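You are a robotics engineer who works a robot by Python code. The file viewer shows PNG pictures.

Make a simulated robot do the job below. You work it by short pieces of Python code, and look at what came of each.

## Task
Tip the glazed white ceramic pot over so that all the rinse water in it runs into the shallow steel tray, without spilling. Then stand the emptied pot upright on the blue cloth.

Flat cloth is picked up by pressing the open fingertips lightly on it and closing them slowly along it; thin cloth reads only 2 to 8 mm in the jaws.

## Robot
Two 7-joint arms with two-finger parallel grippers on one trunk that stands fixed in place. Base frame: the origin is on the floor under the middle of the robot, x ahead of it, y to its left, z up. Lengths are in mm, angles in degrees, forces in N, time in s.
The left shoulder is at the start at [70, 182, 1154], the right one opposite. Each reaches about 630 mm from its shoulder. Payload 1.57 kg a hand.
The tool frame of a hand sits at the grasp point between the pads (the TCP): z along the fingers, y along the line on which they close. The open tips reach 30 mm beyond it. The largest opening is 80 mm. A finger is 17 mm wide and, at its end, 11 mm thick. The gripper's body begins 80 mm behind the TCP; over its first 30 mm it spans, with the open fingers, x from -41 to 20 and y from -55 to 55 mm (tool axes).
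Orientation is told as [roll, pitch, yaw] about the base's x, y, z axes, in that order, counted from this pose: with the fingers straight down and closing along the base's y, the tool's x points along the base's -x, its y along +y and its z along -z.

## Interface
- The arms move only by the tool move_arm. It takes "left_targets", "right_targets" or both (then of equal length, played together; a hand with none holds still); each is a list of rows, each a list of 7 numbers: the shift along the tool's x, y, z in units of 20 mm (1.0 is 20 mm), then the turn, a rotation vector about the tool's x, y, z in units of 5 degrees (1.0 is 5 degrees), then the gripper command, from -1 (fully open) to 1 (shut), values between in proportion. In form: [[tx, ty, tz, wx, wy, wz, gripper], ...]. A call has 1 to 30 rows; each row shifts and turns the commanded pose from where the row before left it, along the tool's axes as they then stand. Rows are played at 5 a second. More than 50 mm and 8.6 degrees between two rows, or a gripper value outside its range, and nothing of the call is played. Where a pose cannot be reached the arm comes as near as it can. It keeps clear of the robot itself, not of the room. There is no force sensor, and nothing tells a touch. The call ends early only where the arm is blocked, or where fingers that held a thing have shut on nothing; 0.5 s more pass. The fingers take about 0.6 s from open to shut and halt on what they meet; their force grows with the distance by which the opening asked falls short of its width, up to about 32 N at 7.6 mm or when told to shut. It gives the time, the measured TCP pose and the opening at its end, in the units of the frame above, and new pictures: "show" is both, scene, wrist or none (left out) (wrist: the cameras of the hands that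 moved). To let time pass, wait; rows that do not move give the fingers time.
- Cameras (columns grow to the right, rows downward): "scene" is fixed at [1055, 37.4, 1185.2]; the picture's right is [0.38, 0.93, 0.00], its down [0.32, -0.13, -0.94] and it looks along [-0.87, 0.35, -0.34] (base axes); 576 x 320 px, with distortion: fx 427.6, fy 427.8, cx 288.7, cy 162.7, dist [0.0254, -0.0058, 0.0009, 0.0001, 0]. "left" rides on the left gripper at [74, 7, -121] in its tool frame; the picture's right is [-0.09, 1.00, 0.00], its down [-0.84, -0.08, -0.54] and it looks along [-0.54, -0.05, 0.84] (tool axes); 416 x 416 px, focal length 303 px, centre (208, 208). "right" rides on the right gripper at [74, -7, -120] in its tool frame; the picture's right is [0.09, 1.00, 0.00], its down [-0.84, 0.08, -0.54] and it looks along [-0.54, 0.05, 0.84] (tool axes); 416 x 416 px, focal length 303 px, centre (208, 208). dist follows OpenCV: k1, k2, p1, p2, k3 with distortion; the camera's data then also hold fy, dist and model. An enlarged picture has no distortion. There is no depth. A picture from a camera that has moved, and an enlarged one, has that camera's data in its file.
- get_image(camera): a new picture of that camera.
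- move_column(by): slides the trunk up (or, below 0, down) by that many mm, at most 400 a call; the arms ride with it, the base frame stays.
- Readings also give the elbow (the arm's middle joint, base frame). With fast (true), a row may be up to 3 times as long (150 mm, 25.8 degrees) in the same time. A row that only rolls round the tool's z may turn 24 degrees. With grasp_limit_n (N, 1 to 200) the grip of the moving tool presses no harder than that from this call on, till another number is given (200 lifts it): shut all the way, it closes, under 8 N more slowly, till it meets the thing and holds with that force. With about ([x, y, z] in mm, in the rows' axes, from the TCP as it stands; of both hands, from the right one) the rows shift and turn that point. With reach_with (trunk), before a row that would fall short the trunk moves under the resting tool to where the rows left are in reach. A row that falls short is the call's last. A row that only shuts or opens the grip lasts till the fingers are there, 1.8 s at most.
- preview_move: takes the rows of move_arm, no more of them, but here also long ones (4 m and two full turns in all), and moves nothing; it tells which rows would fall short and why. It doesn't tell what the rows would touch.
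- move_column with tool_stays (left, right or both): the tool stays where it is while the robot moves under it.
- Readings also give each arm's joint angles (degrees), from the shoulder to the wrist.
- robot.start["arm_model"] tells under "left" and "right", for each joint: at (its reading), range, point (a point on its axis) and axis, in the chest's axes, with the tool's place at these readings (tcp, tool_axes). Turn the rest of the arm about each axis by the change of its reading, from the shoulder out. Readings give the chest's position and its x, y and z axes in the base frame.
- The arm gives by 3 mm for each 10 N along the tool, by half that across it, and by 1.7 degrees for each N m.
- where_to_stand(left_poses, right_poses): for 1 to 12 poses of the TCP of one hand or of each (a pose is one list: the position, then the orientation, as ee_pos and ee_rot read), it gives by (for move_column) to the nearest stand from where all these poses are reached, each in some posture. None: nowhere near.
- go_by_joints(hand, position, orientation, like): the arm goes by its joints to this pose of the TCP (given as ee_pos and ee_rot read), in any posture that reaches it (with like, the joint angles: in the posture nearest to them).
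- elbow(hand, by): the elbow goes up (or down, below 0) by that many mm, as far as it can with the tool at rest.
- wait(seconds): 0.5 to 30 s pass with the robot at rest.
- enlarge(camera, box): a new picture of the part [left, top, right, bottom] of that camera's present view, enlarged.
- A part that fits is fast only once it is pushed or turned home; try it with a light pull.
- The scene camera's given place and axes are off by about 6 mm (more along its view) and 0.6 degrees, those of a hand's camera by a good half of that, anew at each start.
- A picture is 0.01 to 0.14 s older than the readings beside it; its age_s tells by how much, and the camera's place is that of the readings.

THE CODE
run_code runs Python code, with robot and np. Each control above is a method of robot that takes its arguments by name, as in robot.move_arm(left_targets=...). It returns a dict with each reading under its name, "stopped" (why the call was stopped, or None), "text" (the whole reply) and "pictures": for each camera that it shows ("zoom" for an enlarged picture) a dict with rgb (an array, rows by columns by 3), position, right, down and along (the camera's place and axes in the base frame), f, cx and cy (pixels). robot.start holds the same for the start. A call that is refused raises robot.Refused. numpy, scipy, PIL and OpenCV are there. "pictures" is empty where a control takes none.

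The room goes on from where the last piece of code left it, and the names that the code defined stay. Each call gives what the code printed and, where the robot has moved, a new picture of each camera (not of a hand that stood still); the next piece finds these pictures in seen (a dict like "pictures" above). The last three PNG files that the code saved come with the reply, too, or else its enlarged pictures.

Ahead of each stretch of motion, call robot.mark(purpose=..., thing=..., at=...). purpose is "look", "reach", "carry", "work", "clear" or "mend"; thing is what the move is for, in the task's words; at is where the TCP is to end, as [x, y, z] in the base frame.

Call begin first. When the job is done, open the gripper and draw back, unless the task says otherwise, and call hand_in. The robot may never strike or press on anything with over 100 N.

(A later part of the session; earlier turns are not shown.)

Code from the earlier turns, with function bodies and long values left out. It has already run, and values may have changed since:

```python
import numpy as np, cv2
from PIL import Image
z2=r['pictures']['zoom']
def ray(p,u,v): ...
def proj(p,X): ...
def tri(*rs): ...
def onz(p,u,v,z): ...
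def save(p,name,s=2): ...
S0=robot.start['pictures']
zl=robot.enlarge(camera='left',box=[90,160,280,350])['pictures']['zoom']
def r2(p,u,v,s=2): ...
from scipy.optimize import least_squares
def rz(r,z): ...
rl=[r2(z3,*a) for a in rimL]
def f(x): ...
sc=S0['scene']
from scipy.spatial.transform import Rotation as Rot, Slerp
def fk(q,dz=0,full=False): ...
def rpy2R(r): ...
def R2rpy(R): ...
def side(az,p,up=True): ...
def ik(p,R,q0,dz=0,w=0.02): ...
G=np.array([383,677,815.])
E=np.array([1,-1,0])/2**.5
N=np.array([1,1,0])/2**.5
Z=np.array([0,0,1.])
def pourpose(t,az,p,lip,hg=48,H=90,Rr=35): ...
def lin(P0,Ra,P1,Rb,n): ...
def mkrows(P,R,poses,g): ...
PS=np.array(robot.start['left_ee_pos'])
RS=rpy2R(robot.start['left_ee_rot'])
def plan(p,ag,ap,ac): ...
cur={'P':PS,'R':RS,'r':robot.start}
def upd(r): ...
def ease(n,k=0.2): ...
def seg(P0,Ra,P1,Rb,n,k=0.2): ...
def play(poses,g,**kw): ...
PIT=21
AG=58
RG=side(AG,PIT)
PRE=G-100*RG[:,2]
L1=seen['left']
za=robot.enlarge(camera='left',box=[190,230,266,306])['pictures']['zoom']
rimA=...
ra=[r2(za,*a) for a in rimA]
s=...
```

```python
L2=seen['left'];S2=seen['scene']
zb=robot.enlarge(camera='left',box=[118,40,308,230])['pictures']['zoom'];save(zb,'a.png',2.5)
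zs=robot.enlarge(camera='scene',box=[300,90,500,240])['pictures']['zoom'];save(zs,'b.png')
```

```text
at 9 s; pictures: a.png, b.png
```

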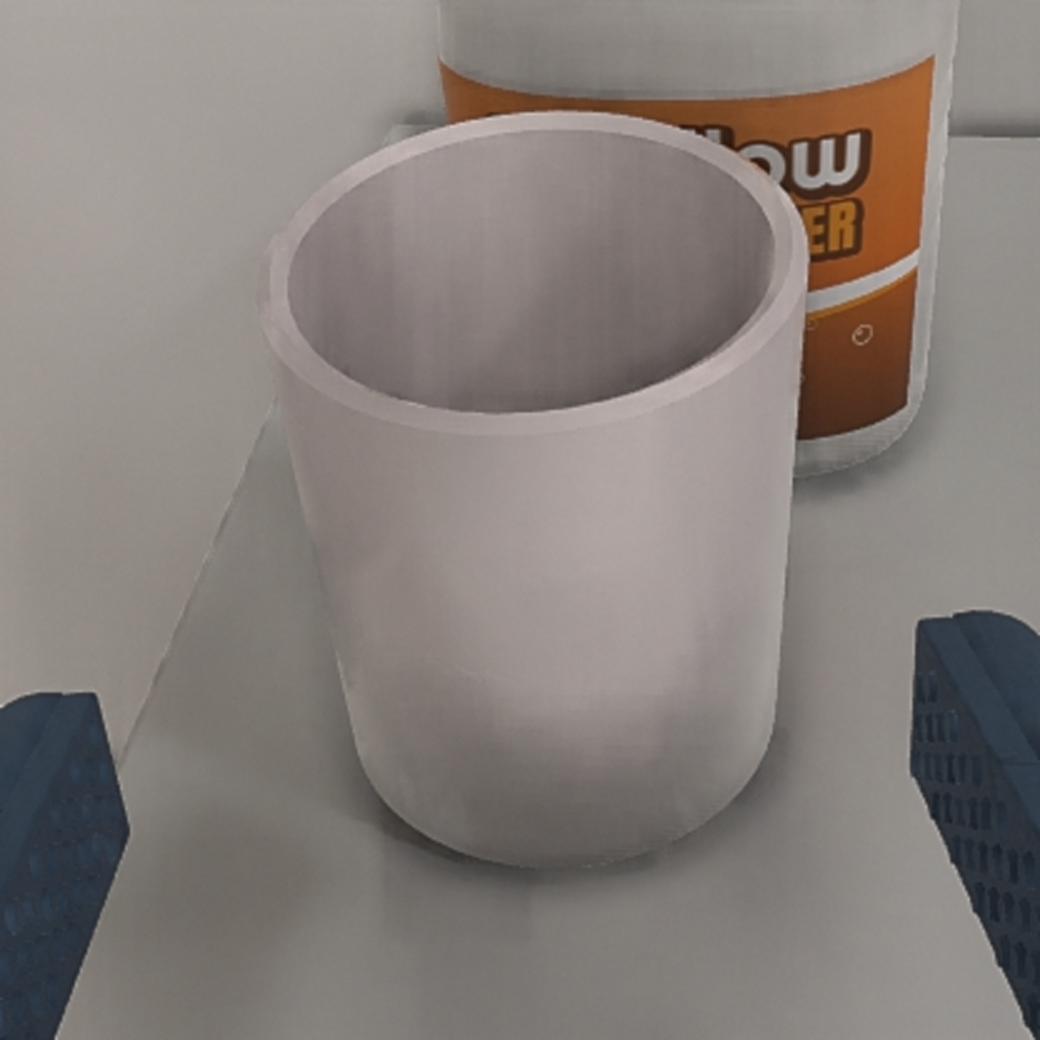

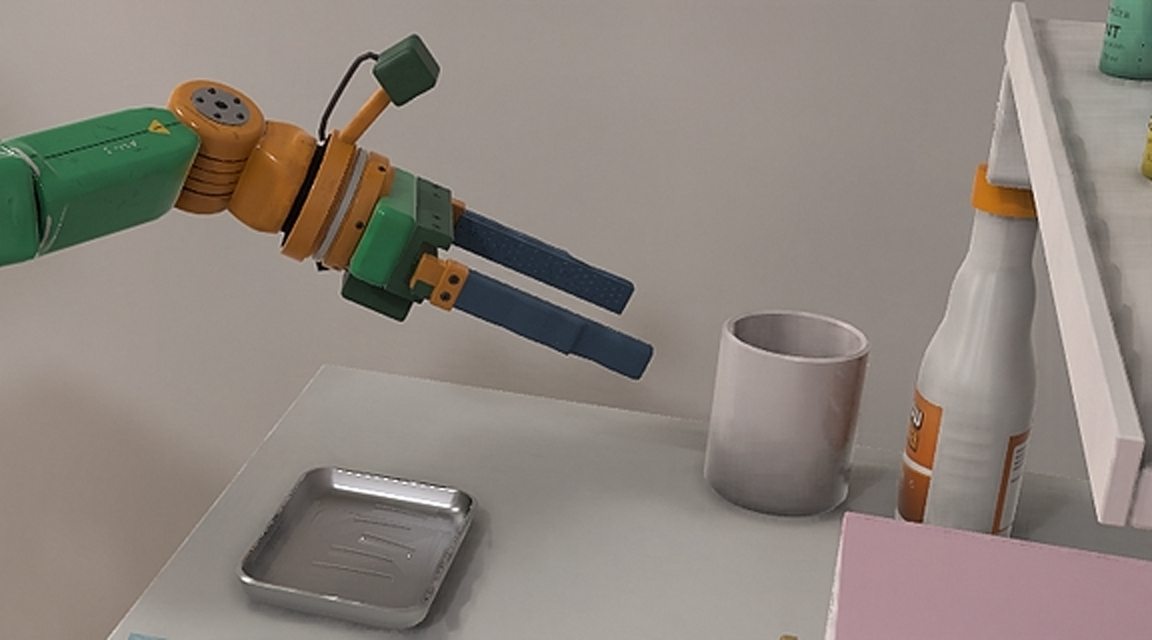

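```python
inB=[(288,280),(305,228),(360,180),(440,146),(560,129),(660,141),(735,178),(776,245),(755,315),(690,370),(600,403),(500,412),(400,399),(320,355)]
inA=[(164,310),(180,225),(230,155),(310,105),(410,89),(510,106),(590,155),(640,225),(656,305),(635,400),(580,472),(500,520),(415,532),(320,516),(240,469),(182,392)]
rb=[r2(zb,*a,s=2.5) for a in inB];ra2=[r2(za,*a) for a in inA]
s=least_squares(lambda x:[np.linalg.norm(rz(r,x[2])[:2]-x[:2])-x[3] for r in rb+ra2],[383,677,855,35]);print('inner rim',s.x,s.fun.round(1))
C=s.x[:3].copy()
def axd(r,c):
    o,d=r;n=np.cross(d,Z);n/=np.linalg.norm(n);return (o-c)@n
print('silhouette',[round(axd(r2(zb,*a,s=2.5),C),1) for a in [(258,300),(305,520),(357,750),(808,270),(790,520),(774,725)]],[round(axd(r2(za,*a),C),1) for a in [(135,335),(197,620),(688,320),(668,600)]])
for rad in (30,32,34):
    s=least_squares(lambda x:[np.linalg.norm(rz(r,x[0])[:2]-C[:2])-rad for r in [r2(zb,570,868,s=2.5)]],[765]);
    s2=least_squares(lambda x:[np.linalg.norm(rz(r,x[0])[:2]-C[:2])-rad for r in [r2(za,435,793)]],[765]);print(rad,s.x,s2.x)
P,R=cur['P'],cur['R']
print('cam in tool',R.T@(zb['position']-P))
for n,a in dict(Ltop=(96,693),Lbot=(130,830),Rtop=(918,620),Rbot=(911,772)).items():
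    o,d=r2(zb,*a,s=2.5);o=R.T@(o-P);d=R.T@d
    print(n,o+d*(30-o[2])/d[2])
print('rim centre in tool',R.T@(C-P),'mid',R.T@(C-42*Z-P))
print('scene tips',proj(zs,np.array([P+R@[sx*8.5,sy,30] for sy in (-40,48) for sx in (1,-1)]))*2)
print('scene rim centre',proj(zs,C)*2)
# water level
s=least_squares(lambda x:[np.linalg.norm(rz(r2(za,420,320),x[0])[:2]-C[:2])-30.5],[780]);print('water',s.x)
s=least_squares(lambda x:[np.linalg.norm(rz(r2(za,420,350),x[0])[:2]-C[:2])-30.5],[780]);print('floor',s.x)
```

```text
inner rim [392.28 680.01 842.64  30.91] [ 0.4  0.9  0.6  0.1 -0.4 -0.4 -0.6 -0.6 -0.3 -0.   0.  -0.2  0.2  0.2 -0.5 -0.1 -0.  -0.  -0.4  0.1  0.4  0.6  0.4  0.4  0.4  0.5 -0.1 -0.4 -0.6 -0.6]
silhouette [np.float64(-35.0), np.float64(-35.4), np.float64(-35.4), np.float64(34.3), np.float64(34.4), np.float64(34.3)] [np.float64(-34.0), np.float64(-34.3), np.float64(35.2), np.float64(35.4)]
30 [755.49] [746.38]
32 [758.07] [752.31]
34 [760.65] [758.24]
cam in tool [  72.64    5.66 -122.43]
Ltop [  5.84 -40.83  30.  ]
Lbot [-10.03 -40.76  30.  ]
Rtop [ 6.09 40.97 30.  ]
Rbot [-10.7  41.   30. ]
rim centre in tool [29.52  6.41 98.95] mid [ -9.64   6.36 114.14]
scene tips [[635.82 313.19]
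 [621.04 340.24]
 [653.95 374.47]
 [637.7  403.53]]
scene rim centre [[791.08 362.8 ]]
water [775.33]
floor [765.34]
at 9 s; pictures: none, as the robot has not moved
```

```python
ZC=759.;ZR=844.
G=np.array([C[0]+0.5,C[1]+0.8,801.])
P,R=cur['P'],cur['R']
D=RG.T@(G-P);poses=[]
for s_ in ease(9,0.3):
    w=min(1,s_/0.45);w=w*w*(3-2*w)
    poses.append((P+RG@np.array([D[0]*s_,D[1]*w,D[2]*s_]),RG))
robot.mark(purpose='reach',thing='glazed white ceramic pot',at=[float(x) for x in G])
r=play(poses,-1);print(G)
```

```text
{'t': 10.8, 'stopped': None, 'left_ee_pos': [393.6, 681.7, 800.9], 'left_ee_rot': [-0.1, 69.3, -122.3], 'left_opening': 80.0, 'left_joint angles': [89.1, 31.4, 94.6, 53.5, 143.6, 31.2, -61.2], 'left_elbow': [243.9, 315.2, 889.4], 'chest position': [2.5, 3.3, 895.2]}
[392.78 680.81 801.  ]
at 11 s; pictures: scene, left
```

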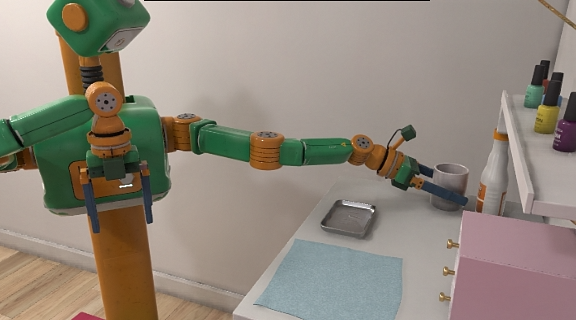

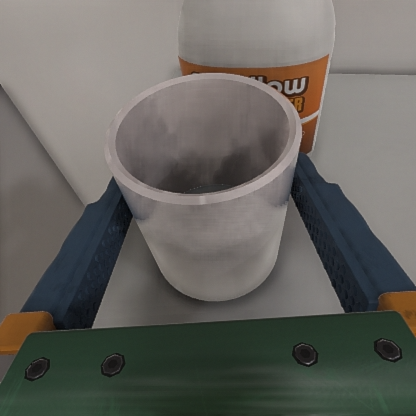

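```python
r=upd(robot.move_arm(left_targets=[[0,0,0,0,0,0,1]],grasp_limit_n=28))
trayL=[(585,119),(605,123),(680,177),(745,228),(757,250),(748,272),(650,360),(560,435),(538,444),(515,438),(440,393),(378,357),(369,340),(378,320),(470,222),(562,127)]
for z in (772,776,780):
    T=np.array([rz(r2(zl,*a),z) for a in trayL])
    print(z,cv2.minAreaRect(T[:,:2].astype(np.float32)))
cA=rz(r2(zl,230,353),761);cB=rz(r2(zl,627,564),761);print(cA,cB)
# correct the scene camera with known points
P2=np.array([332.6,595.9,850.9]);R2_=rpy2R([0.2,68.8,-121.6])
PR=np.array(robot.start['right_ee_pos'])
known=[(cA,r2(z2,427,294)),(cB,r2(z2,888,378)),(onz(S0['left'],283,68,759),r2(z2,620,24)),(C,r2(zs,796,335)),
 (P2+R2_@[0,-40,30],r2(zs,628,300)),(P2+R2_@[0,46,30],r2(zs,647,364)),
 (PS+RS@[0,-45,30],r2(sc,727,204,2.5)),(PS+RS@[0,45,30],r2(sc,819,197,2.5)),(PR+[0,-45,-30],r2(sc,176,222,2.5)),(PR+[0,45,-30],r2(sc,328,213,2.5))]
def cr(x,r): return r[0]+x[:3],Rot.from_rotvec(np.radians(x[3:])).apply(r[1])
def f(x):
    out=[]
    for X,r_ in known:
        o,d=cr(x,r_);out+=list(np.cross(X-o,d)/1.5)
    return np.r_[out,x[:3]/6,x[3:]/0.6]
s=least_squares(f,np.zeros(6));SX=s.x;print(SX,(np.linalg.norm(s.fun[:-6].reshape(-1,3),axis=1)*1.5).round(1))
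for n,a,b in [('t1',(585,120),(613,127)),('t2',(756,250),(773,151)),('t3',(538,443),(716,270)),('t4',(370,343),(536,236))]:
    print(n,tri(r2(zl,*a),cr(SX,r2(z2,*b))))
trayS=[(625,126),(690,133),(757,143),(774,160),(752,210),(724,263),(700,274),(620,260),(550,246),(535,230),(565,182),(603,134)]
for z in (772,776,780):
    T=np.array([rz(cr(SX,r2(z2,*a)),z) for a in trayS]);print(z,cv2.minAreaRect(T[:,:2].astype(np.float32)))
cC=rz(cr(SX,r2(z2,248,574)),762);print(cC,(cB+cC)/2)
zs=robot.enlarge(camera='scene',box=[380,130,520,230])['pictures']['zoom'];save(zs,'b.png')
```

```text
{'t': 11.7, 'stopped': None, 'left_ee_pos': [394.0, 682.0, 801.2], 'left_ee_rot': [-0.2, 69.0, -122.4], 'left_opening': 68.1, 'left_joint angles': [89.3, 31.5, 94.5, 53.2, 142.9, 31.2, -60.8], 'left_elbow': [243.8, 315.2, 891.2], 'chest position': [2.7, 3.4, 895.2]}
772 ((373.9817810058594, 449.2041320800781), (90.54689025878906, 129.216796875), 45.459495544433594)
776 ((371.02117919921875, 449.31744384765625), (89.61341094970703, 127.88465881347656), 45.45951843261719)
780 ((368.06048583984375, 449.43084716796875), (88.67994689941406, 126.55254364013672), 45.459537506103516)
[397.13 320.56 761.  ] [527.95 466.69 761.  ]
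[-7.1   7.11 -4.93 -0.51 -0.44 -0.02] [2.7 2.5 2.  1.9 2.  0.3 1.5 0.3 0.8 1.8]
t1 (array([301.85, 462.51, 771.89]), [np.float64(0.5330605228456542), np.float64(0.5330605228456469)])
t2 (array([359.43, 519.97, 773.4 ]), [np.float64(0.31280621903962663), np.float64(0.3128062190396247)])
t3 (array([445.47, 435.36, 771.05]), [np.float64(0.36668645699283486), np.float64(0.36668645699285823)])
t4 (array([388.78, 376.51, 771.62]), [np.float64(0.6740318787519648), np.float64(0.67403187875187)])
772 ((373.45965576171875, 448.10821533203125), (89.40360260009766, 137.72833251953125), 46.63101577758789)
776 ((380.0674743652344, 444.1540222167969), (88.52765655517578, 136.37893676757812), 46.6309928894043)
780 ((386.67523193359375, 440.1997985839844), (87.6517562866211, 135.029541015625), 46.63101577758789)
[548.7  187.81 762.  ] [538.32 327.25 761.5 ]
at 12 s; pictures: scene, left, b.png
```

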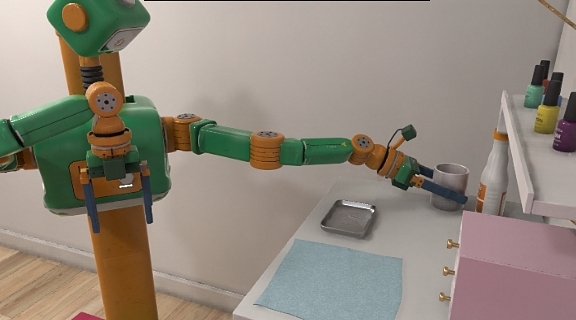

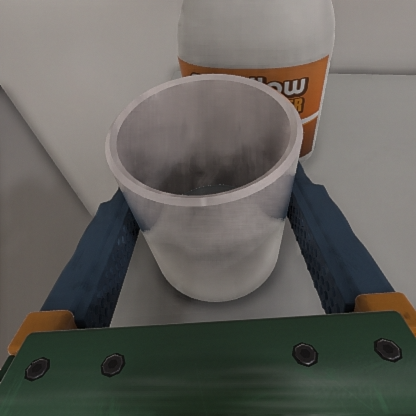

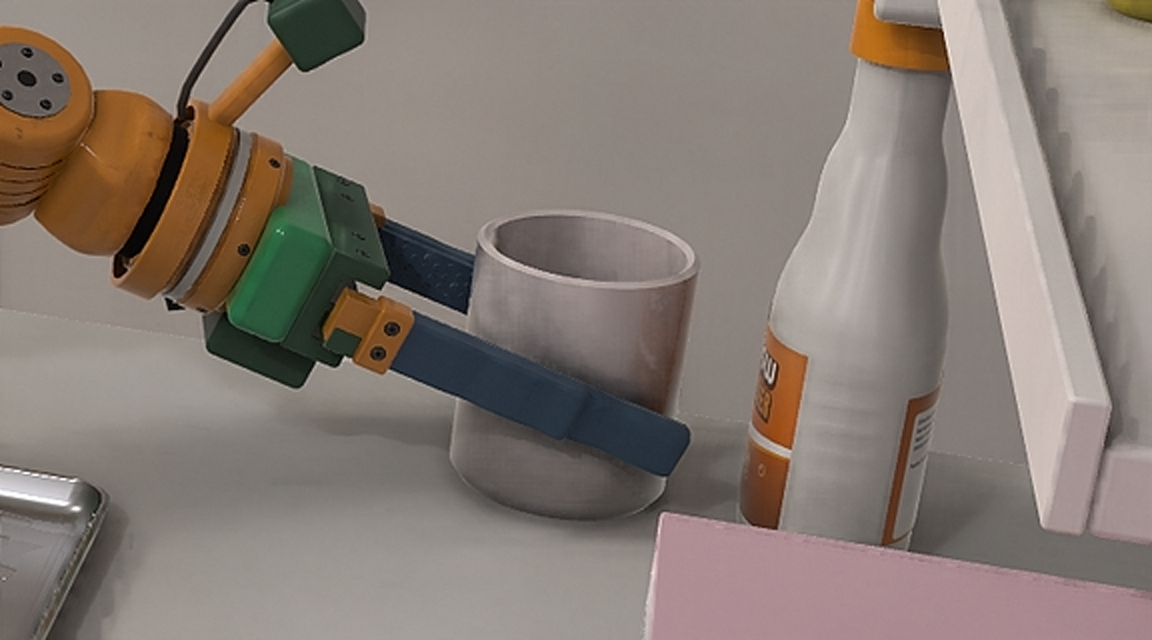

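```python
LG=seen['left']
PG,RGm=cur['P'].copy(),cur['R'].copy()
CR=np.array([C[0]+0.8,C[1]+1.2,ZR])   # rim centre at grasp
TR=np.array([374,449,ZC]);CL=np.array([538,327,761.])
def Rz(a): return Rot.from_euler('z',a,degrees=True).as_matrix()
def frame(az,t):
    a=np.radians(az);ax=np.array([np.cos(a),np.sin(a),0])
    return Rot.from_rotvec(ax*np.radians(t)).as_matrix()@Rz(az-AG)
d0=np.array([np.sin(np.radians(AG)),-np.cos(np.radians(AG)),0])
LIP0=CR+33*d0;BOT0=np.array([CR[0],CR[1],ZC])
def bylip(az,t,lip):
    Q=frame(az,t);return lip+Q@(PG-LIP0),Q@RGm
def bybot(az,t,b):
    Q=frame(az,t);return b+Q@(PG-BOT0),Q@RGm
AP=53
def pp(t):
    z=np.interp(t,[50,60,70,80,90,100,116],[845,832,820,810,805,805,810])
    return bylip(AP,t,np.array([TR[0],TR[1],z])-6*E)
# hull points in the tool frame
th=np.linspace(0,2*np.pi,24)
potpts=np.array([RGm.T@(c+35*np.array([np.cos(a),np.sin(a),0])-PG) for c in (CR,BOT0) for a in th])
hand=np.array([[x,y,z] for x in(-9,9) for y in(-50,50) for z in (30,0,-40)]+[[x,y,z] for x in(-41,20) for y in(-55,55) for z in(-80,-110)]+[[74+x,7+y,-128+z] for x in(-18,18) for y in(-16,16) for z in(-18,18)]+[[45*np.cos(a),45*np.sin(a),-145] for a in th])
def low(P,R): return round((P+potpts@R.T)[:,2].min()),round((P+hand@R.T)[:,2].min())
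def sm(x): x=np.clip(x,0,1);return x*x*(3-2*x)
T0=55;Pe,Re=pp(T0)
c1=PG+[0,0,75];c2=Pe+np.array([5,90,15])
carry=[]
for s_ in ease(20,0.25):
    P=(1-s_)**3*PG+3*(1-s_)**2*s_*c1+3*(1-s_)*s_**2*c2+s_**3*Pe
    u=np.clip((s_-0.35)/0.65,0,1)
    carry.append((P,frame(AG+(AP-AG)*sm(s_),T0*(0.5*sm(u)+0.5*u**1.6))@RGm))
for P,R in carry: print(P,low(P,R))
print(np.array(mkrows(PG,RGm,carry,1)))
for t in (55,65,75,85,95,105,116): print(t,pp(t)[0],low(*pp(t)))
for AC in (30,38,45):
  keys=carry[1::2]+[pp(t) for t in (65,75,85,95,105,116,90,60)]+[bybot(AC,0,CL+40*Z),bybot(AC,0,CL)]
  keys.append((keys[-1][0]-100*keys[-1][1][:,2],keys[-1][1]))
  print(AC,robot.preview_move(left_targets=mkrows(PG,RGm,keys,1))['text'])
```

```text
[393.99 681.99 802.69] (760, 783)
[393.87 681.78 807.  ] (765, 788)
[393.36 680.89 813.69] (771, 794)
[392.04 678.55 822.06] (780, 803)
[389.42 673.77 831.21] (789, 812)
[385.45 666.31 839.38] (797, 820)
[380.58 656.79 845.64] (803, 826)
[375.01 645.42 850.16] (808, 831)
[368.96 632.43 853.11] (810, 832)
[362.63 618.02 854.69] (809, 830)
[356.23 602.41 855.07] (807, 826)
[349.97 585.81 854.43] (803, 820)
[344.07 568.44 852.95] (800, 814)
[338.73 550.52 850.8 ] (797, 807)
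[334.17 532.26 848.18] (794, 801)
[330.89 515.71 845.55] (791, 796)
[328.99 502.87 843.42] (790, 793)
[328.02 493.76 841.89] (789, 790)
[327.61 488.33 840.99] (788, 789)
[327.5  486.53 840.68] (788, 789)
[[ 0.07 -0.   -0.03 -0.    0.    0.    1.  ]
 [ 0.2   0.   -0.09 -0.    0.    0.    1.  ]
 [ 0.29  0.   -0.17 -0.01  0.    0.    1.  ]
 [ 0.34  0.01 -0.28 -0.02  0.    0.01  1.  ]
 [ 0.33  0.02 -0.42 -0.04  0.    0.02  1.  ]
 [ 0.23  0.03 -0.54 -0.06  0.    0.02  1.  ]
 [ 0.1   0.05 -0.61 -0.07  0.    0.03  1.  ]
 [-0.01  0.08 -0.67 -0.07  0.    0.06  1.  ]
 [-0.12  0.11 -0.71  0.06  0.    0.43  1.  ]
 [-0.2   0.14 -0.75  0.2   0.    0.8   1.  ]
 [-0.26  0.18 -0.78  0.3   0.01  1.07  1.  ]
 [-0.29  0.22 -0.81  0.38  0.02  1.25  1.  ]
 [-0.3   0.28 -0.82  0.44  0.03  1.36  1.  ]
 [-0.28  0.33 -0.84  0.46  0.03  1.4   1.  ]
 [-0.23  0.37 -0.84  0.47  0.03  1.36  1.  ]
 [-0.15  0.36 -0.76  0.4   0.02  1.14  1.  ]
 [-0.06  0.29 -0.59  0.29  0.01  0.79  1.  ]
 [-0.02  0.21 -0.41  0.19  0.    0.5   1.  ]
 [ 0.    0.13 -0.25  0.1   0.    0.27  1.  ]
 [ 0.    0.04 -0.08  0.03 -0.    0.09  1.  ]]
55 [327.5  486.53 840.68] (788, 789)
65 [328.46 485.81 837.49] (788, 784)
75 [330.69 484.13 835.45] (791, 780)
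85 [334.13 481.54 836.28] (798, 781)
95 [338.67 478.12 841.24] (803, 782)
105 [344.18 473.96 849.16] (805, 781)
116 [351.16 468.71 858.1 ] (808, 777)
30 every row is in reach
38 every row is in reach
45 every row is in reach
at 12 s; pictures: scene
```

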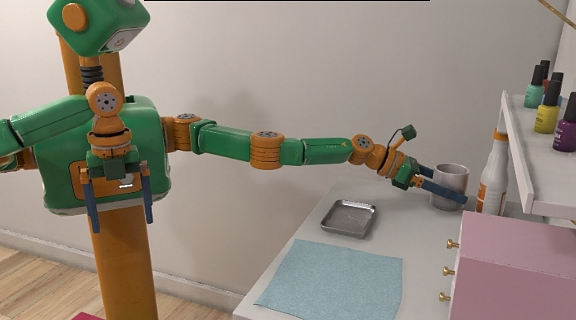

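```python
robot.mark(purpose='carry',thing='glazed white ceramic pot',at=[float(x) for x in Pe])
r=play(carry,1);print(Pe,R2rpy(Re))
zs=robot.enlarge(camera='scene',box=[250,130,420,250])['pictures']['zoom'];save(zs,'b.png')
```

```text
{'t': 16.7, 'stopped': None, 'left_ee_pos': [325.2, 484.8, 840.2], 'left_ee_rot': [-75.9, 32.4, 168.2], 'left_opening': 68.1, 'left_joint angles': [34.7, -6.2, 39.1, 131.5, 135.9, 67.9, -60.2], 'left_elbow': [207.5, 173.7, 725.1], 'chest position': [2.6, 1.3, 893.7]}
[327.5  486.53 840.68] [-75.76  32.24 168.07]
at 17 s; pictures: scene, left, b.png
```

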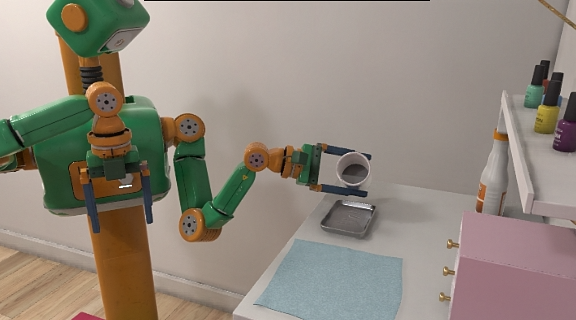

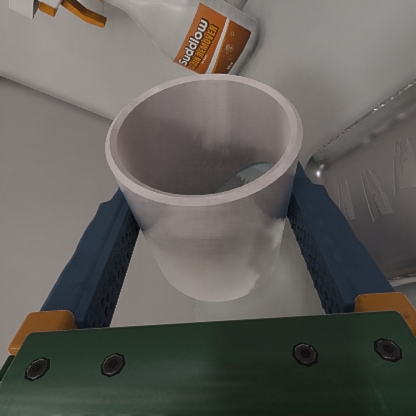

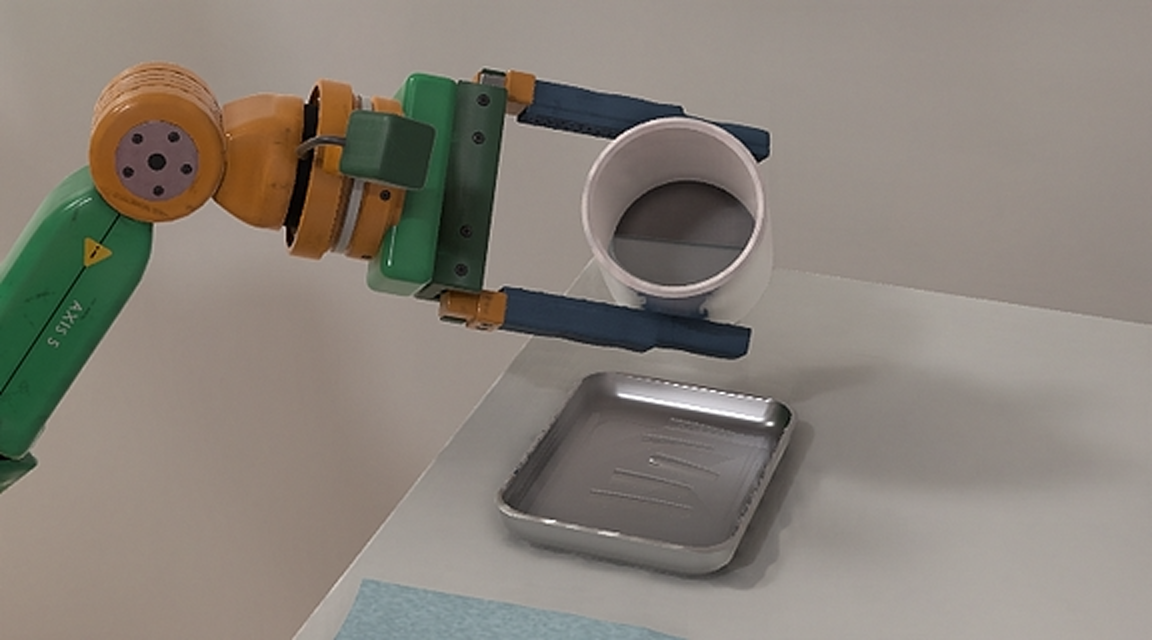

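```python
def lipnow():
    Q=cur['R']@RGm.T;return cur['P']-Q@(PG-LIP0),np.degrees(np.arccos(Q[2,2]))
def overlay(p,name):
    im=cv2.resize(np.asarray(p['rgb']),None,fx=2,fy=2,interpolation=cv2.INTER_CUBIC).copy()
    rect=np.array([[374,449,772]+a*65*E+b*45*N for a,b in((1,1),(1,-1),(-1,-1),(-1,1))])
    cv2.polylines(im,[(proj(p,rect)*2).astype(np.int32)],True,(0,255,0),1)
    l,_=lipnow();a,b=(proj(p,np.array([l,[l[0],l[1],761]]))*2).astype(int)
    cv2.line(im,tuple(map(int,a)),tuple(map(int,b)),(255,0,0),1)
    Image.fromarray(im).save(name)
print(lipnow());overlay(seen['left'],'a.png')
```

```text
(array([367.58, 451.67, 838.1 ]), np.float64(54.902161569561265))
at 17 s; pictures: a.png
```

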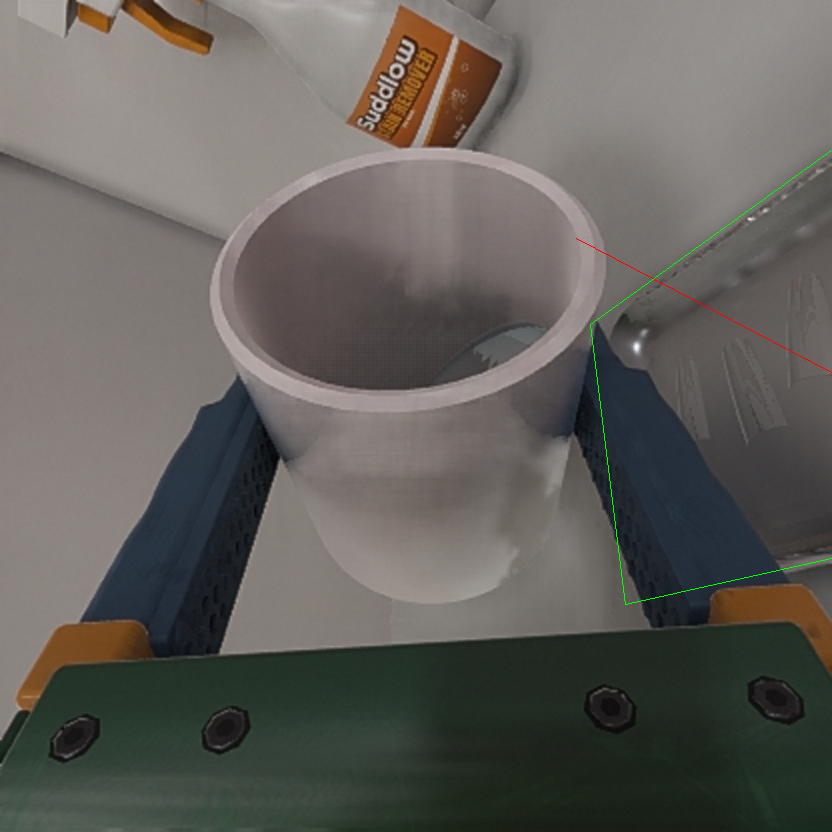

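```python
ts=[56.5,59,62,64.5,66.5,68]+list(np.linspace(69,92,24))
robot.mark(purpose='work',thing='rinse water from the pot into the shallow steel tray',at=[float(x) for x in pp(114)[0]])
r=play([pp(t) for t in ts],1);print(lipnow())
zs=robot.enlarge(camera='scene',box=[270,150,410,250])['pictures']['zoom'];save(zs,'b.png')
```

```text
{'t': 22.9, 'stopped': None, 'left_ee_pos': [338.6, 478.4, 838.4], 'left_ee_rot': [-90.9, -1.9, 164.0], 'left_opening': 68.1, 'left_joint angles': [20.2, -2.4, 29.4, 124.7, 121.3, 56.0, -67.2], 'left_elbow': [163.6, 182.8, 694.8], 'chest position': [2.5, 1.2, 893.7]}
(array([371.26, 452.59, 804.27]), np.float64(92.0246124492923))
at 23 s; pictures: scene, left, b.png
```

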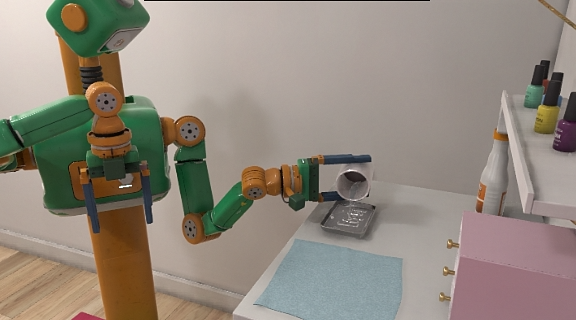

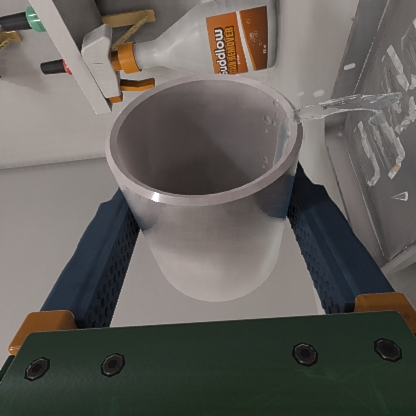

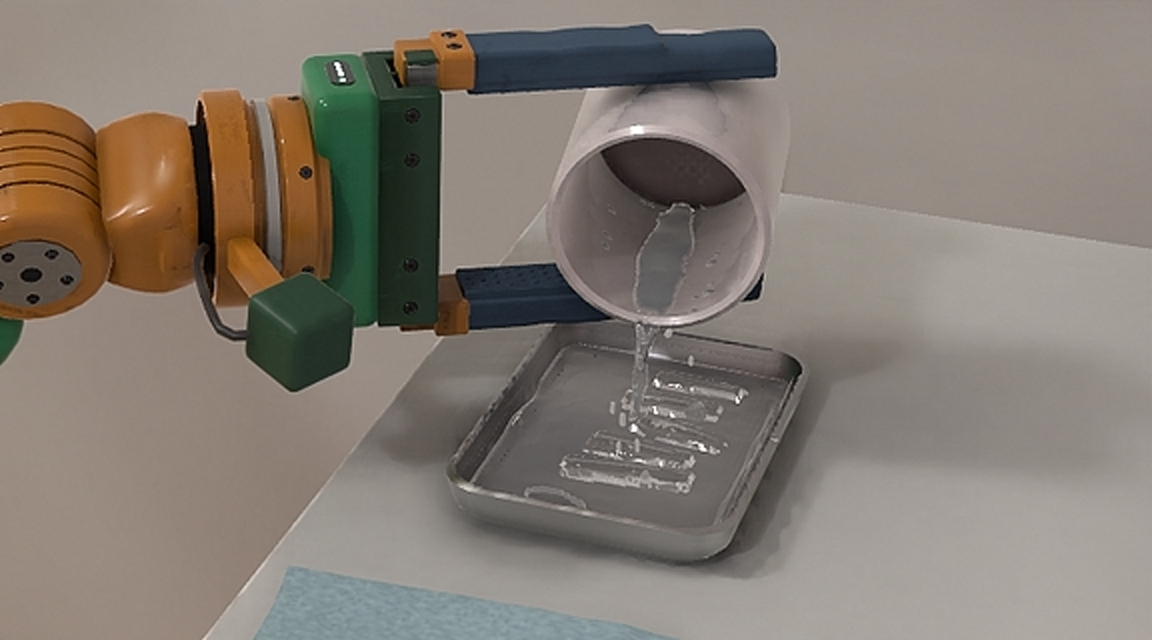

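```python
r=play([pp(92+22*s_) for s_ in ease(11,0.3)],1);print(lipnow())
r=upd(robot.wait(seconds=1.5))
zs=robot.enlarge(camera='scene',box=[270,150,410,250])['pictures']['zoom'];save(zs,'b.png')
```

```text
{'t': 27.3, 'stopped': None, 'left_ee_pos': [347.6, 471.7, 856.7], 'left_ee_rot': [-98.5, -22.4, 165.6], 'left_opening': 68.1, 'left_joint angles': [16.3, 2.8, 24.0, 123.0, 116.8, 54.8, -78.7], 'left_elbow': [152.6, 201.0, 690.4], 'chest position': [2.5, 1.2, 893.7]}
(array([367.48, 454.9 , 809.57]), np.float64(113.80273978483055))
{'t': 28.9, 'stopped': None, 'left_ee_pos': [347.5, 471.8, 856.7], 'left_ee_rot': [-98.5, -22.4, 165.6], 'left_opening': 68.1, 'left_joint angles': [16.3, 2.8, 24.0, 123.0, 116.8, 54.8, -78.7], 'left_elbow': [152.6, 201.0, 690.4], 'chest position': [2.5, 1.2, 893.7]}
at 29 s; pictures: scene, left, b.png
```

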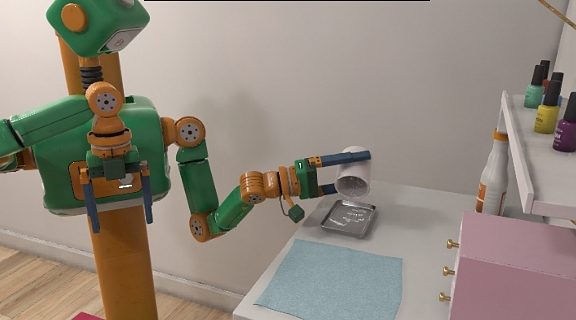

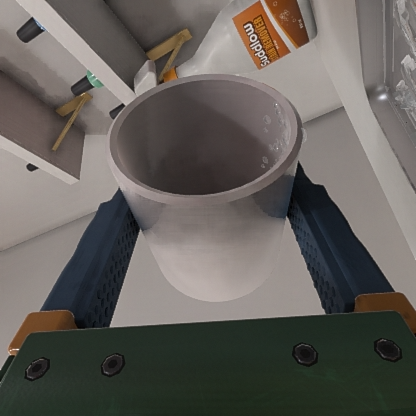

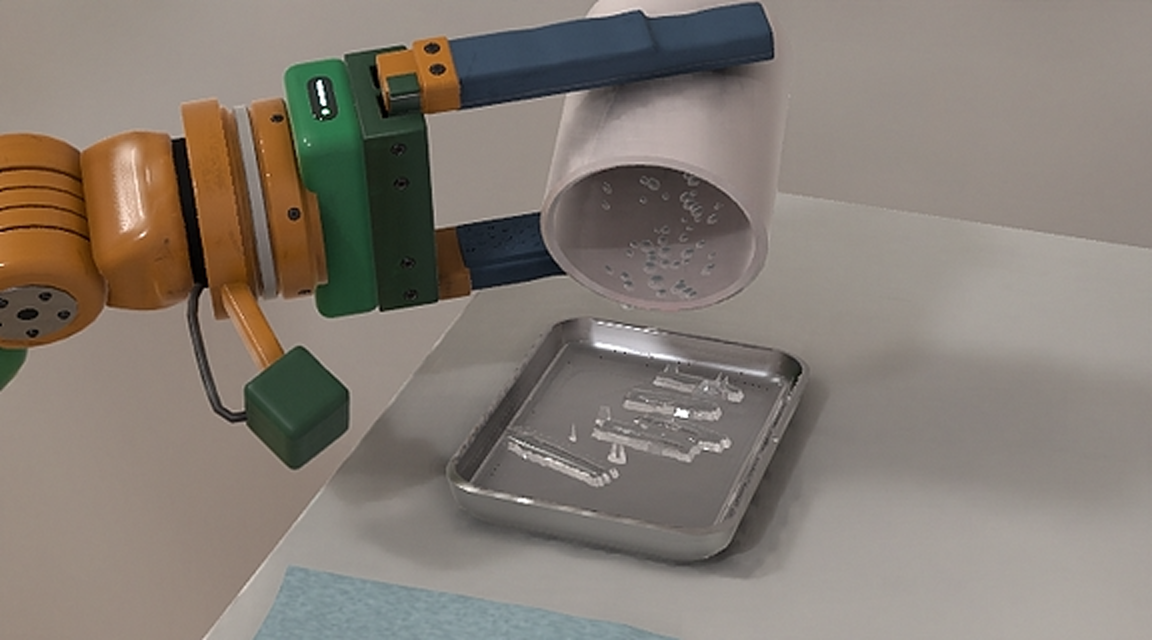

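```python
def backpath(AC,n=26):
    Pc,Rc=bybot(AC,0,np.array([CL[0],CL[1],ZC+1.2]))
    P0=cur['P'];out=[]
    for i in range(1,n+1):
        u=i/n
        t=114*(1-sm(u/0.80))
        w=sm((u-0.22)/0.62)
        xy=P0+(Pc-P0)*w
        z=P0[2]+(Pc[2]-P0[2])*sm((u-0.55)/0.45)
        out.append((np.array([xy[0],xy[1],z]),frame(AP+(AC-AP)*w,t)@RGm))
    return out
for AC in (35,42,48):
    bp=backpath(AC,28);rows=mkrows(cur['P'],cur['R'],bp,1)
    print(AC,np.abs(np.linalg.norm(np.array(rows)[:,3:6],axis=1)).max()*5,robot.preview_move(left_targets=rows+[[1,0,-5,0,0,0,-1]])['text'])
    q=np.array(cur['r']['left_joint angles'])
    for a,b in bp: q,e=ik(a,b,q,-260)
    print(q,e,fk(q,-260,True)[2][3])
for P,R in backpath(42,28): print(P,low(P,R),round(P@E))
```

```text
35 7.737211606692947 every row is in reach
[ 47.97 -20.    30.36  97.69 140.14  58.44  -5.31] 5.225325124643712e-05 [238.33 117.52 768.2 ]
42 7.666088930504471 every row is in reach
[ 48.76 -20.    26.71  92.23 127.94  58.07   8.5 ] 5.080945133679876e-05 [240.17 116.34 771.32]
48 7.632223738171211 every row is in reach
[ 50.65 -20.    24.9   86.1  117.68  59.09  20.01] 5.0526090058611105e-05 [244.16 115.74 777.4 ]
[347.5 471.8 856.7] (808, 781) -88
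[347.5 471.8 856.7] (809, 785) -88
[347.5 471.8 856.7] (810, 786) -88
[347.5 471.8 856.7] (813, 789) -88
[347.5 471.8 856.7] (815, 793) -88
[347.5 471.8 856.7] (819, 798) -88
[348.8  470.82 856.7 ] (820, 802) -86
[353.5  467.28 856.7 ] (816, 801) -80
[361.21 461.48 856.7 ] (812, 802) -71
[371.48 453.74 856.7 ] (808, 803) -58
[383.88 444.41 856.7 ] (805, 804) -43
[397.96 433.8  856.7 ] (803, 806) -25
[413.3  422.25 856.7 ] (802, 808) -6
[429.44 410.09 856.7 ] (802, 812) 14
[445.95 397.66 856.7 ] (803, 816) 34
[462.39 385.28 856.34] (804, 819) 55
[478.32 373.28 854.3 ] (804, 822) 74
[493.31 361.99 850.72] (802, 822) 93
[506.9  351.76 845.93] (800, 821) 110
[518.67 342.9  840.27] (796, 818) 124
[528.16 335.74 834.06] (791, 814) 136
[534.95 330.63 827.61] (785, 808) 144
[538.6  327.88 821.27] (779, 802) 149
[539.1  327.5  815.34] (773, 796) 150
[539.1  327.5  810.17] (768, 791) 150
[539.1  327.5  806.07] (764, 787) 150
[539.1  327.5  803.37] (761, 784) 150
[539.1 327.5 802.4] (760, 783) 150
at 31 s; pictures: scene
```

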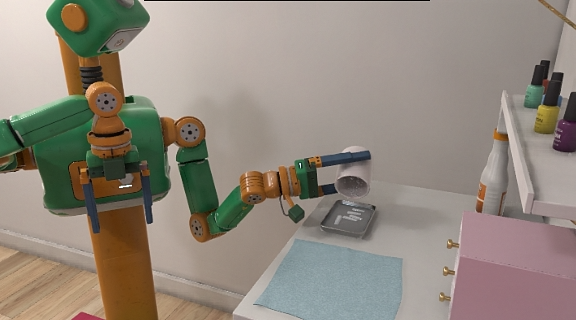

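```python
bp=backpath(38,28)
pv=robot.preview_move(left_targets=mkrows(cur['P'],cur['R'],bp,1)+[[1,0,-5,0,0,0,-1]])['text'];print(pv)
if pv.startswith('every'):
    robot.mark(purpose='carry',thing='emptied pot to the blue cloth',at=[float(x) for x in bp[-1][0]])
    r=play(bp,1);print(lipnow(),bp[-1][0])
    zs=robot.enlarge(camera='scene',box=[230,200,410,320])['pictures']['zoom'];save(zs,'b.png')
```

```text
every row is in reach
{'t': 37.4, 'stopped': None, 'left_ee_pos': [539.5, 326.3, 802.8], 'left_ee_rot': [-1.0, 68.7, -143.0], 'left_opening': 68.1, 'left_joint angles': [44.3, -12.0, 18.0, 96.0, 138.6, 65.4, 8.9], 'left_elbow': [236.3, 145.4, 757.7], 'chest position': [1.9, -0.1, 894.2]}
(array([559.06, 299.88, 845.44]), np.float64(0.41630861926397855)) [539.14 327.43 802.4 ]
at 37 s; pictures: scene, left, b.png
```

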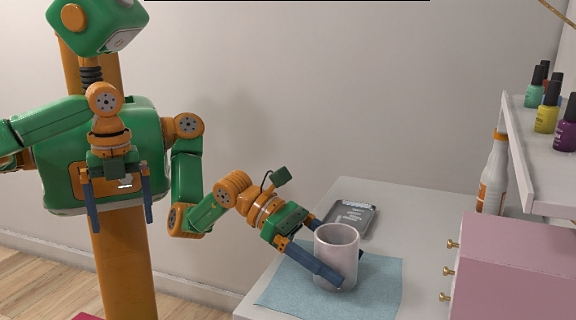

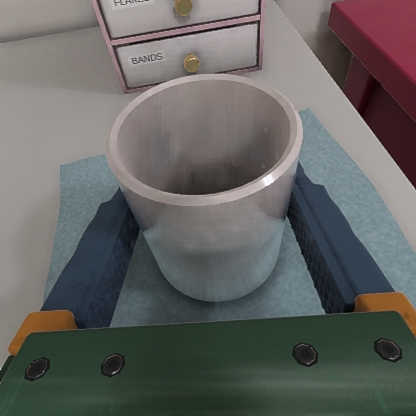

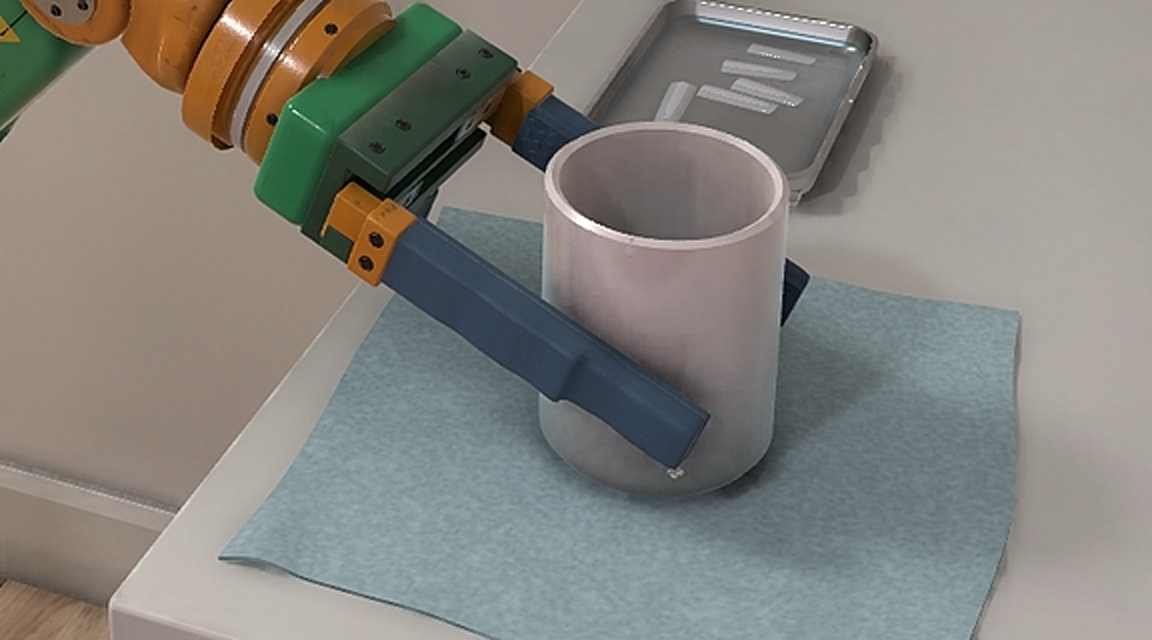

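```python
P,R=cur['P'],cur['R']
out=[(P+R@np.array([60*s_**1.5,0,-100*s_]),R) for s_ in ease(9,0.35)]
pv=robot.preview_move(left_targets=mkrows(P,R,out,-1))['text'];print(pv)
if pv.startswith('every'):
    robot.mark(purpose='clear',thing='emptied pot',at=[float(x) for x in out[-1][0]])
    r=upd(robot.move_arm(left_targets=[[0,0,0,0,0,0,-1]]))
    if r['left_opening']>78:
        r=play(out,-1)
    zs=robot.enlarge(camera='scene',box=[230,170,450,320])['pictures']['zoom'];save(zs,'b.png')
    zs=robot.enlarge(camera='scene',box=[305,185,395,245])['pictures']['zoom'];save(zs,'c.png')
```

```text
every row is in reach
{'t': 38.5, 'stopped': None, 'left_ee_pos': [540.8, 326.9, 801.1], 'left_ee_rot': [-1.7, 69.1, -143.7], 'left_opening': 79.8, 'left_joint angles': [44.0, -11.8, 17.9, 95.9, 138.6, 64.8, 9.1], 'left_elbow': [236.0, 142.6, 755.0], 'chest position': [2.2, -0.1, 894.1]}
{'t': 40.7, 'stopped': None, 'left_ee_pos': [483.0, 282.0, 895.1], 'left_ee_rot': [-0.7, 68.6, -142.8], 'left_opening': 79.8, 'left_joint angles': [53.5, -13.7, 4.6, 113.4, 132.8, 93.8, 1.0], 'left_elbow': [254.5, 135.4, 787.8], 'chest position': [2.0, 0.9, 896.0]}
at 41 s; pictures: scene, left, b.png, c.png
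```

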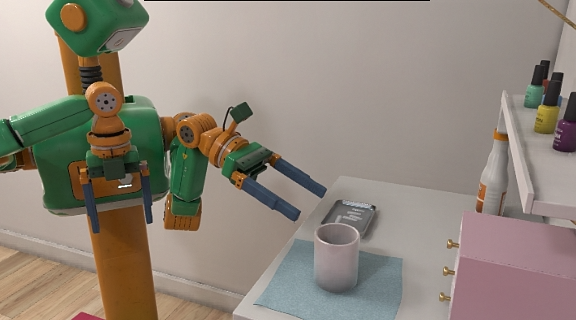

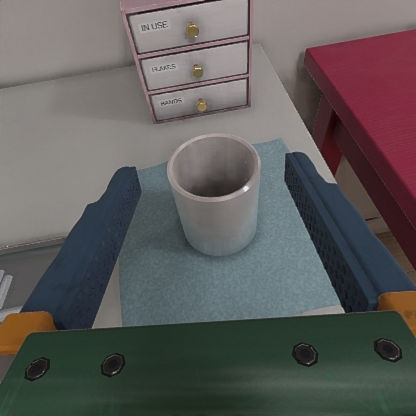

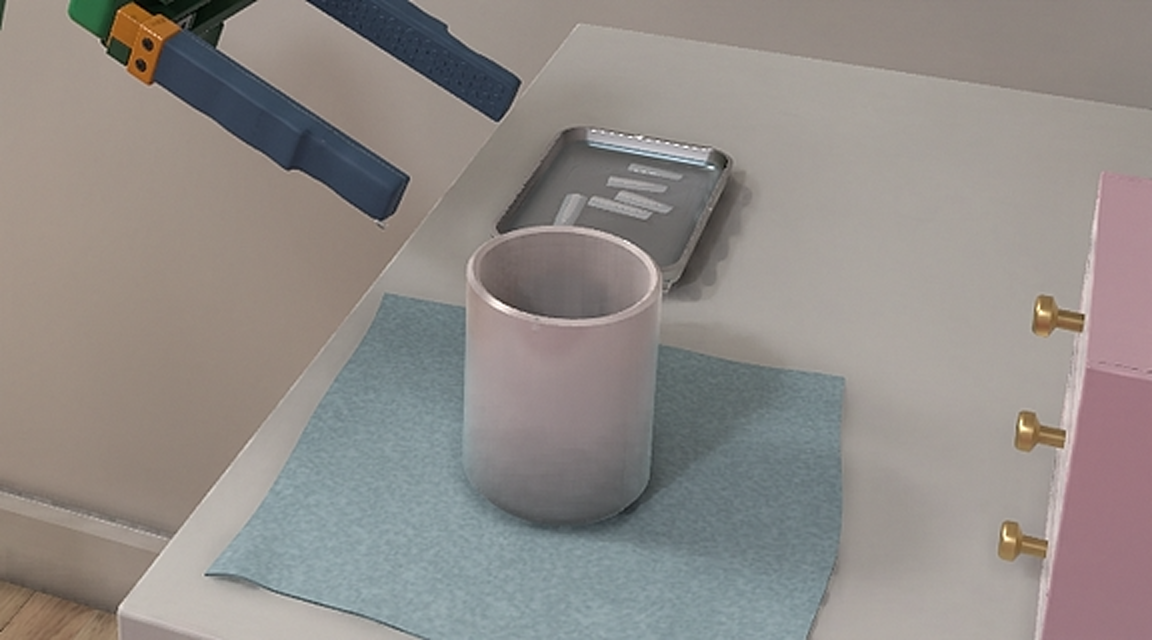

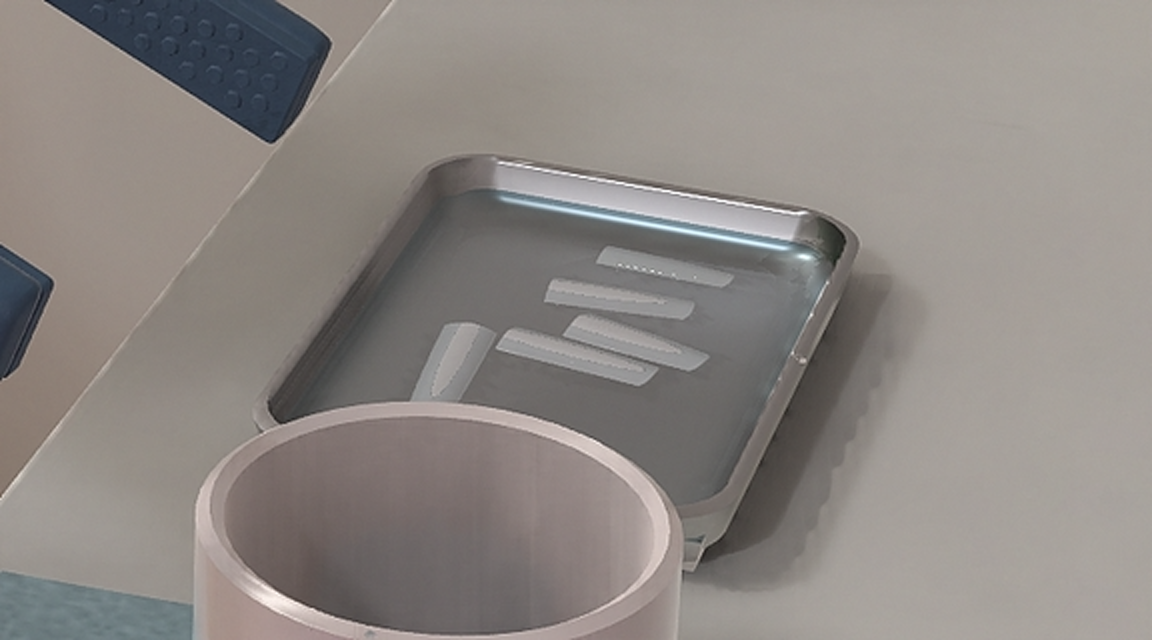

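```python
zq=robot.enlarge(camera='scene',box=[340,222,380,248])['pictures']['zoom'];save(zq,'a.png')
zw=robot.enlarge(camera='left',box=[0,190,140,330])['pictures']['zoom'];save(zw,'b.png')
zr=robot.get_image(camera='right')['pictures']['right'];save(zr,'c.png')
print(rz(cr(SX,r2(zs,692,560)),760))
for a,b in [((598,255),(733,280)),((546,290),(693,310)),((568,325),(706,362)),((500,338),(652,377)),((468,325),(430,405))]:
    A,B=rz(cr(SX,r2(zs,*a)),764),rz(cr(SX,r2(zs,*b)),764);print('now',(A+B)/2,np.degrees(np.arctan2(*(B-A)[1::-1])),np.linalg.norm(B-A))
for a,b in [((632,198),(678,238)),((587,220),(638,262)),((576,262),(620,308)),((524,273),(578,322)),((484,306),(556,350))]:
    A,B=rz(r2(zl,*a),762),rz(r2(zl,*b),762);print('start',(A+B)/2,np.degrees(np.arctan2(*(B-A)[1::-1])),np.linalg.norm(B-A))
```

```text
[442.54 434.56 760.  ]
now [349.01 484.35 764.  ] 44.08537005226171 27.457248383370654
now [357.63 468.9  764.  ] 50.38016192482824 28.87120121867906
now [374.56 462.86 764.  ] 35.78838173134111 28.666807695666254
now [374.99 449.23 764.  ] 37.3403403352611 31.243340899278707
now [368.21 425.72 764.  ] -40.59469870541629 33.51958235398301
start [349.98 485.45 762.  ] 40.16508254466181 24.433688993688335
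start [358.49 469.77 762.  ] 40.8591582864781 26.570684218681162
start [377.67 463.34 762.  ] 33.55138394174884 27.032684321714537
start [381.78 445.58 762.  ] 36.63145342614106 30.53240426535582
start [394.94 432.79 762.  ] 46.994899619406574 34.43225477744028
at 41 s; pictures: a.png, b.png, c.png
```

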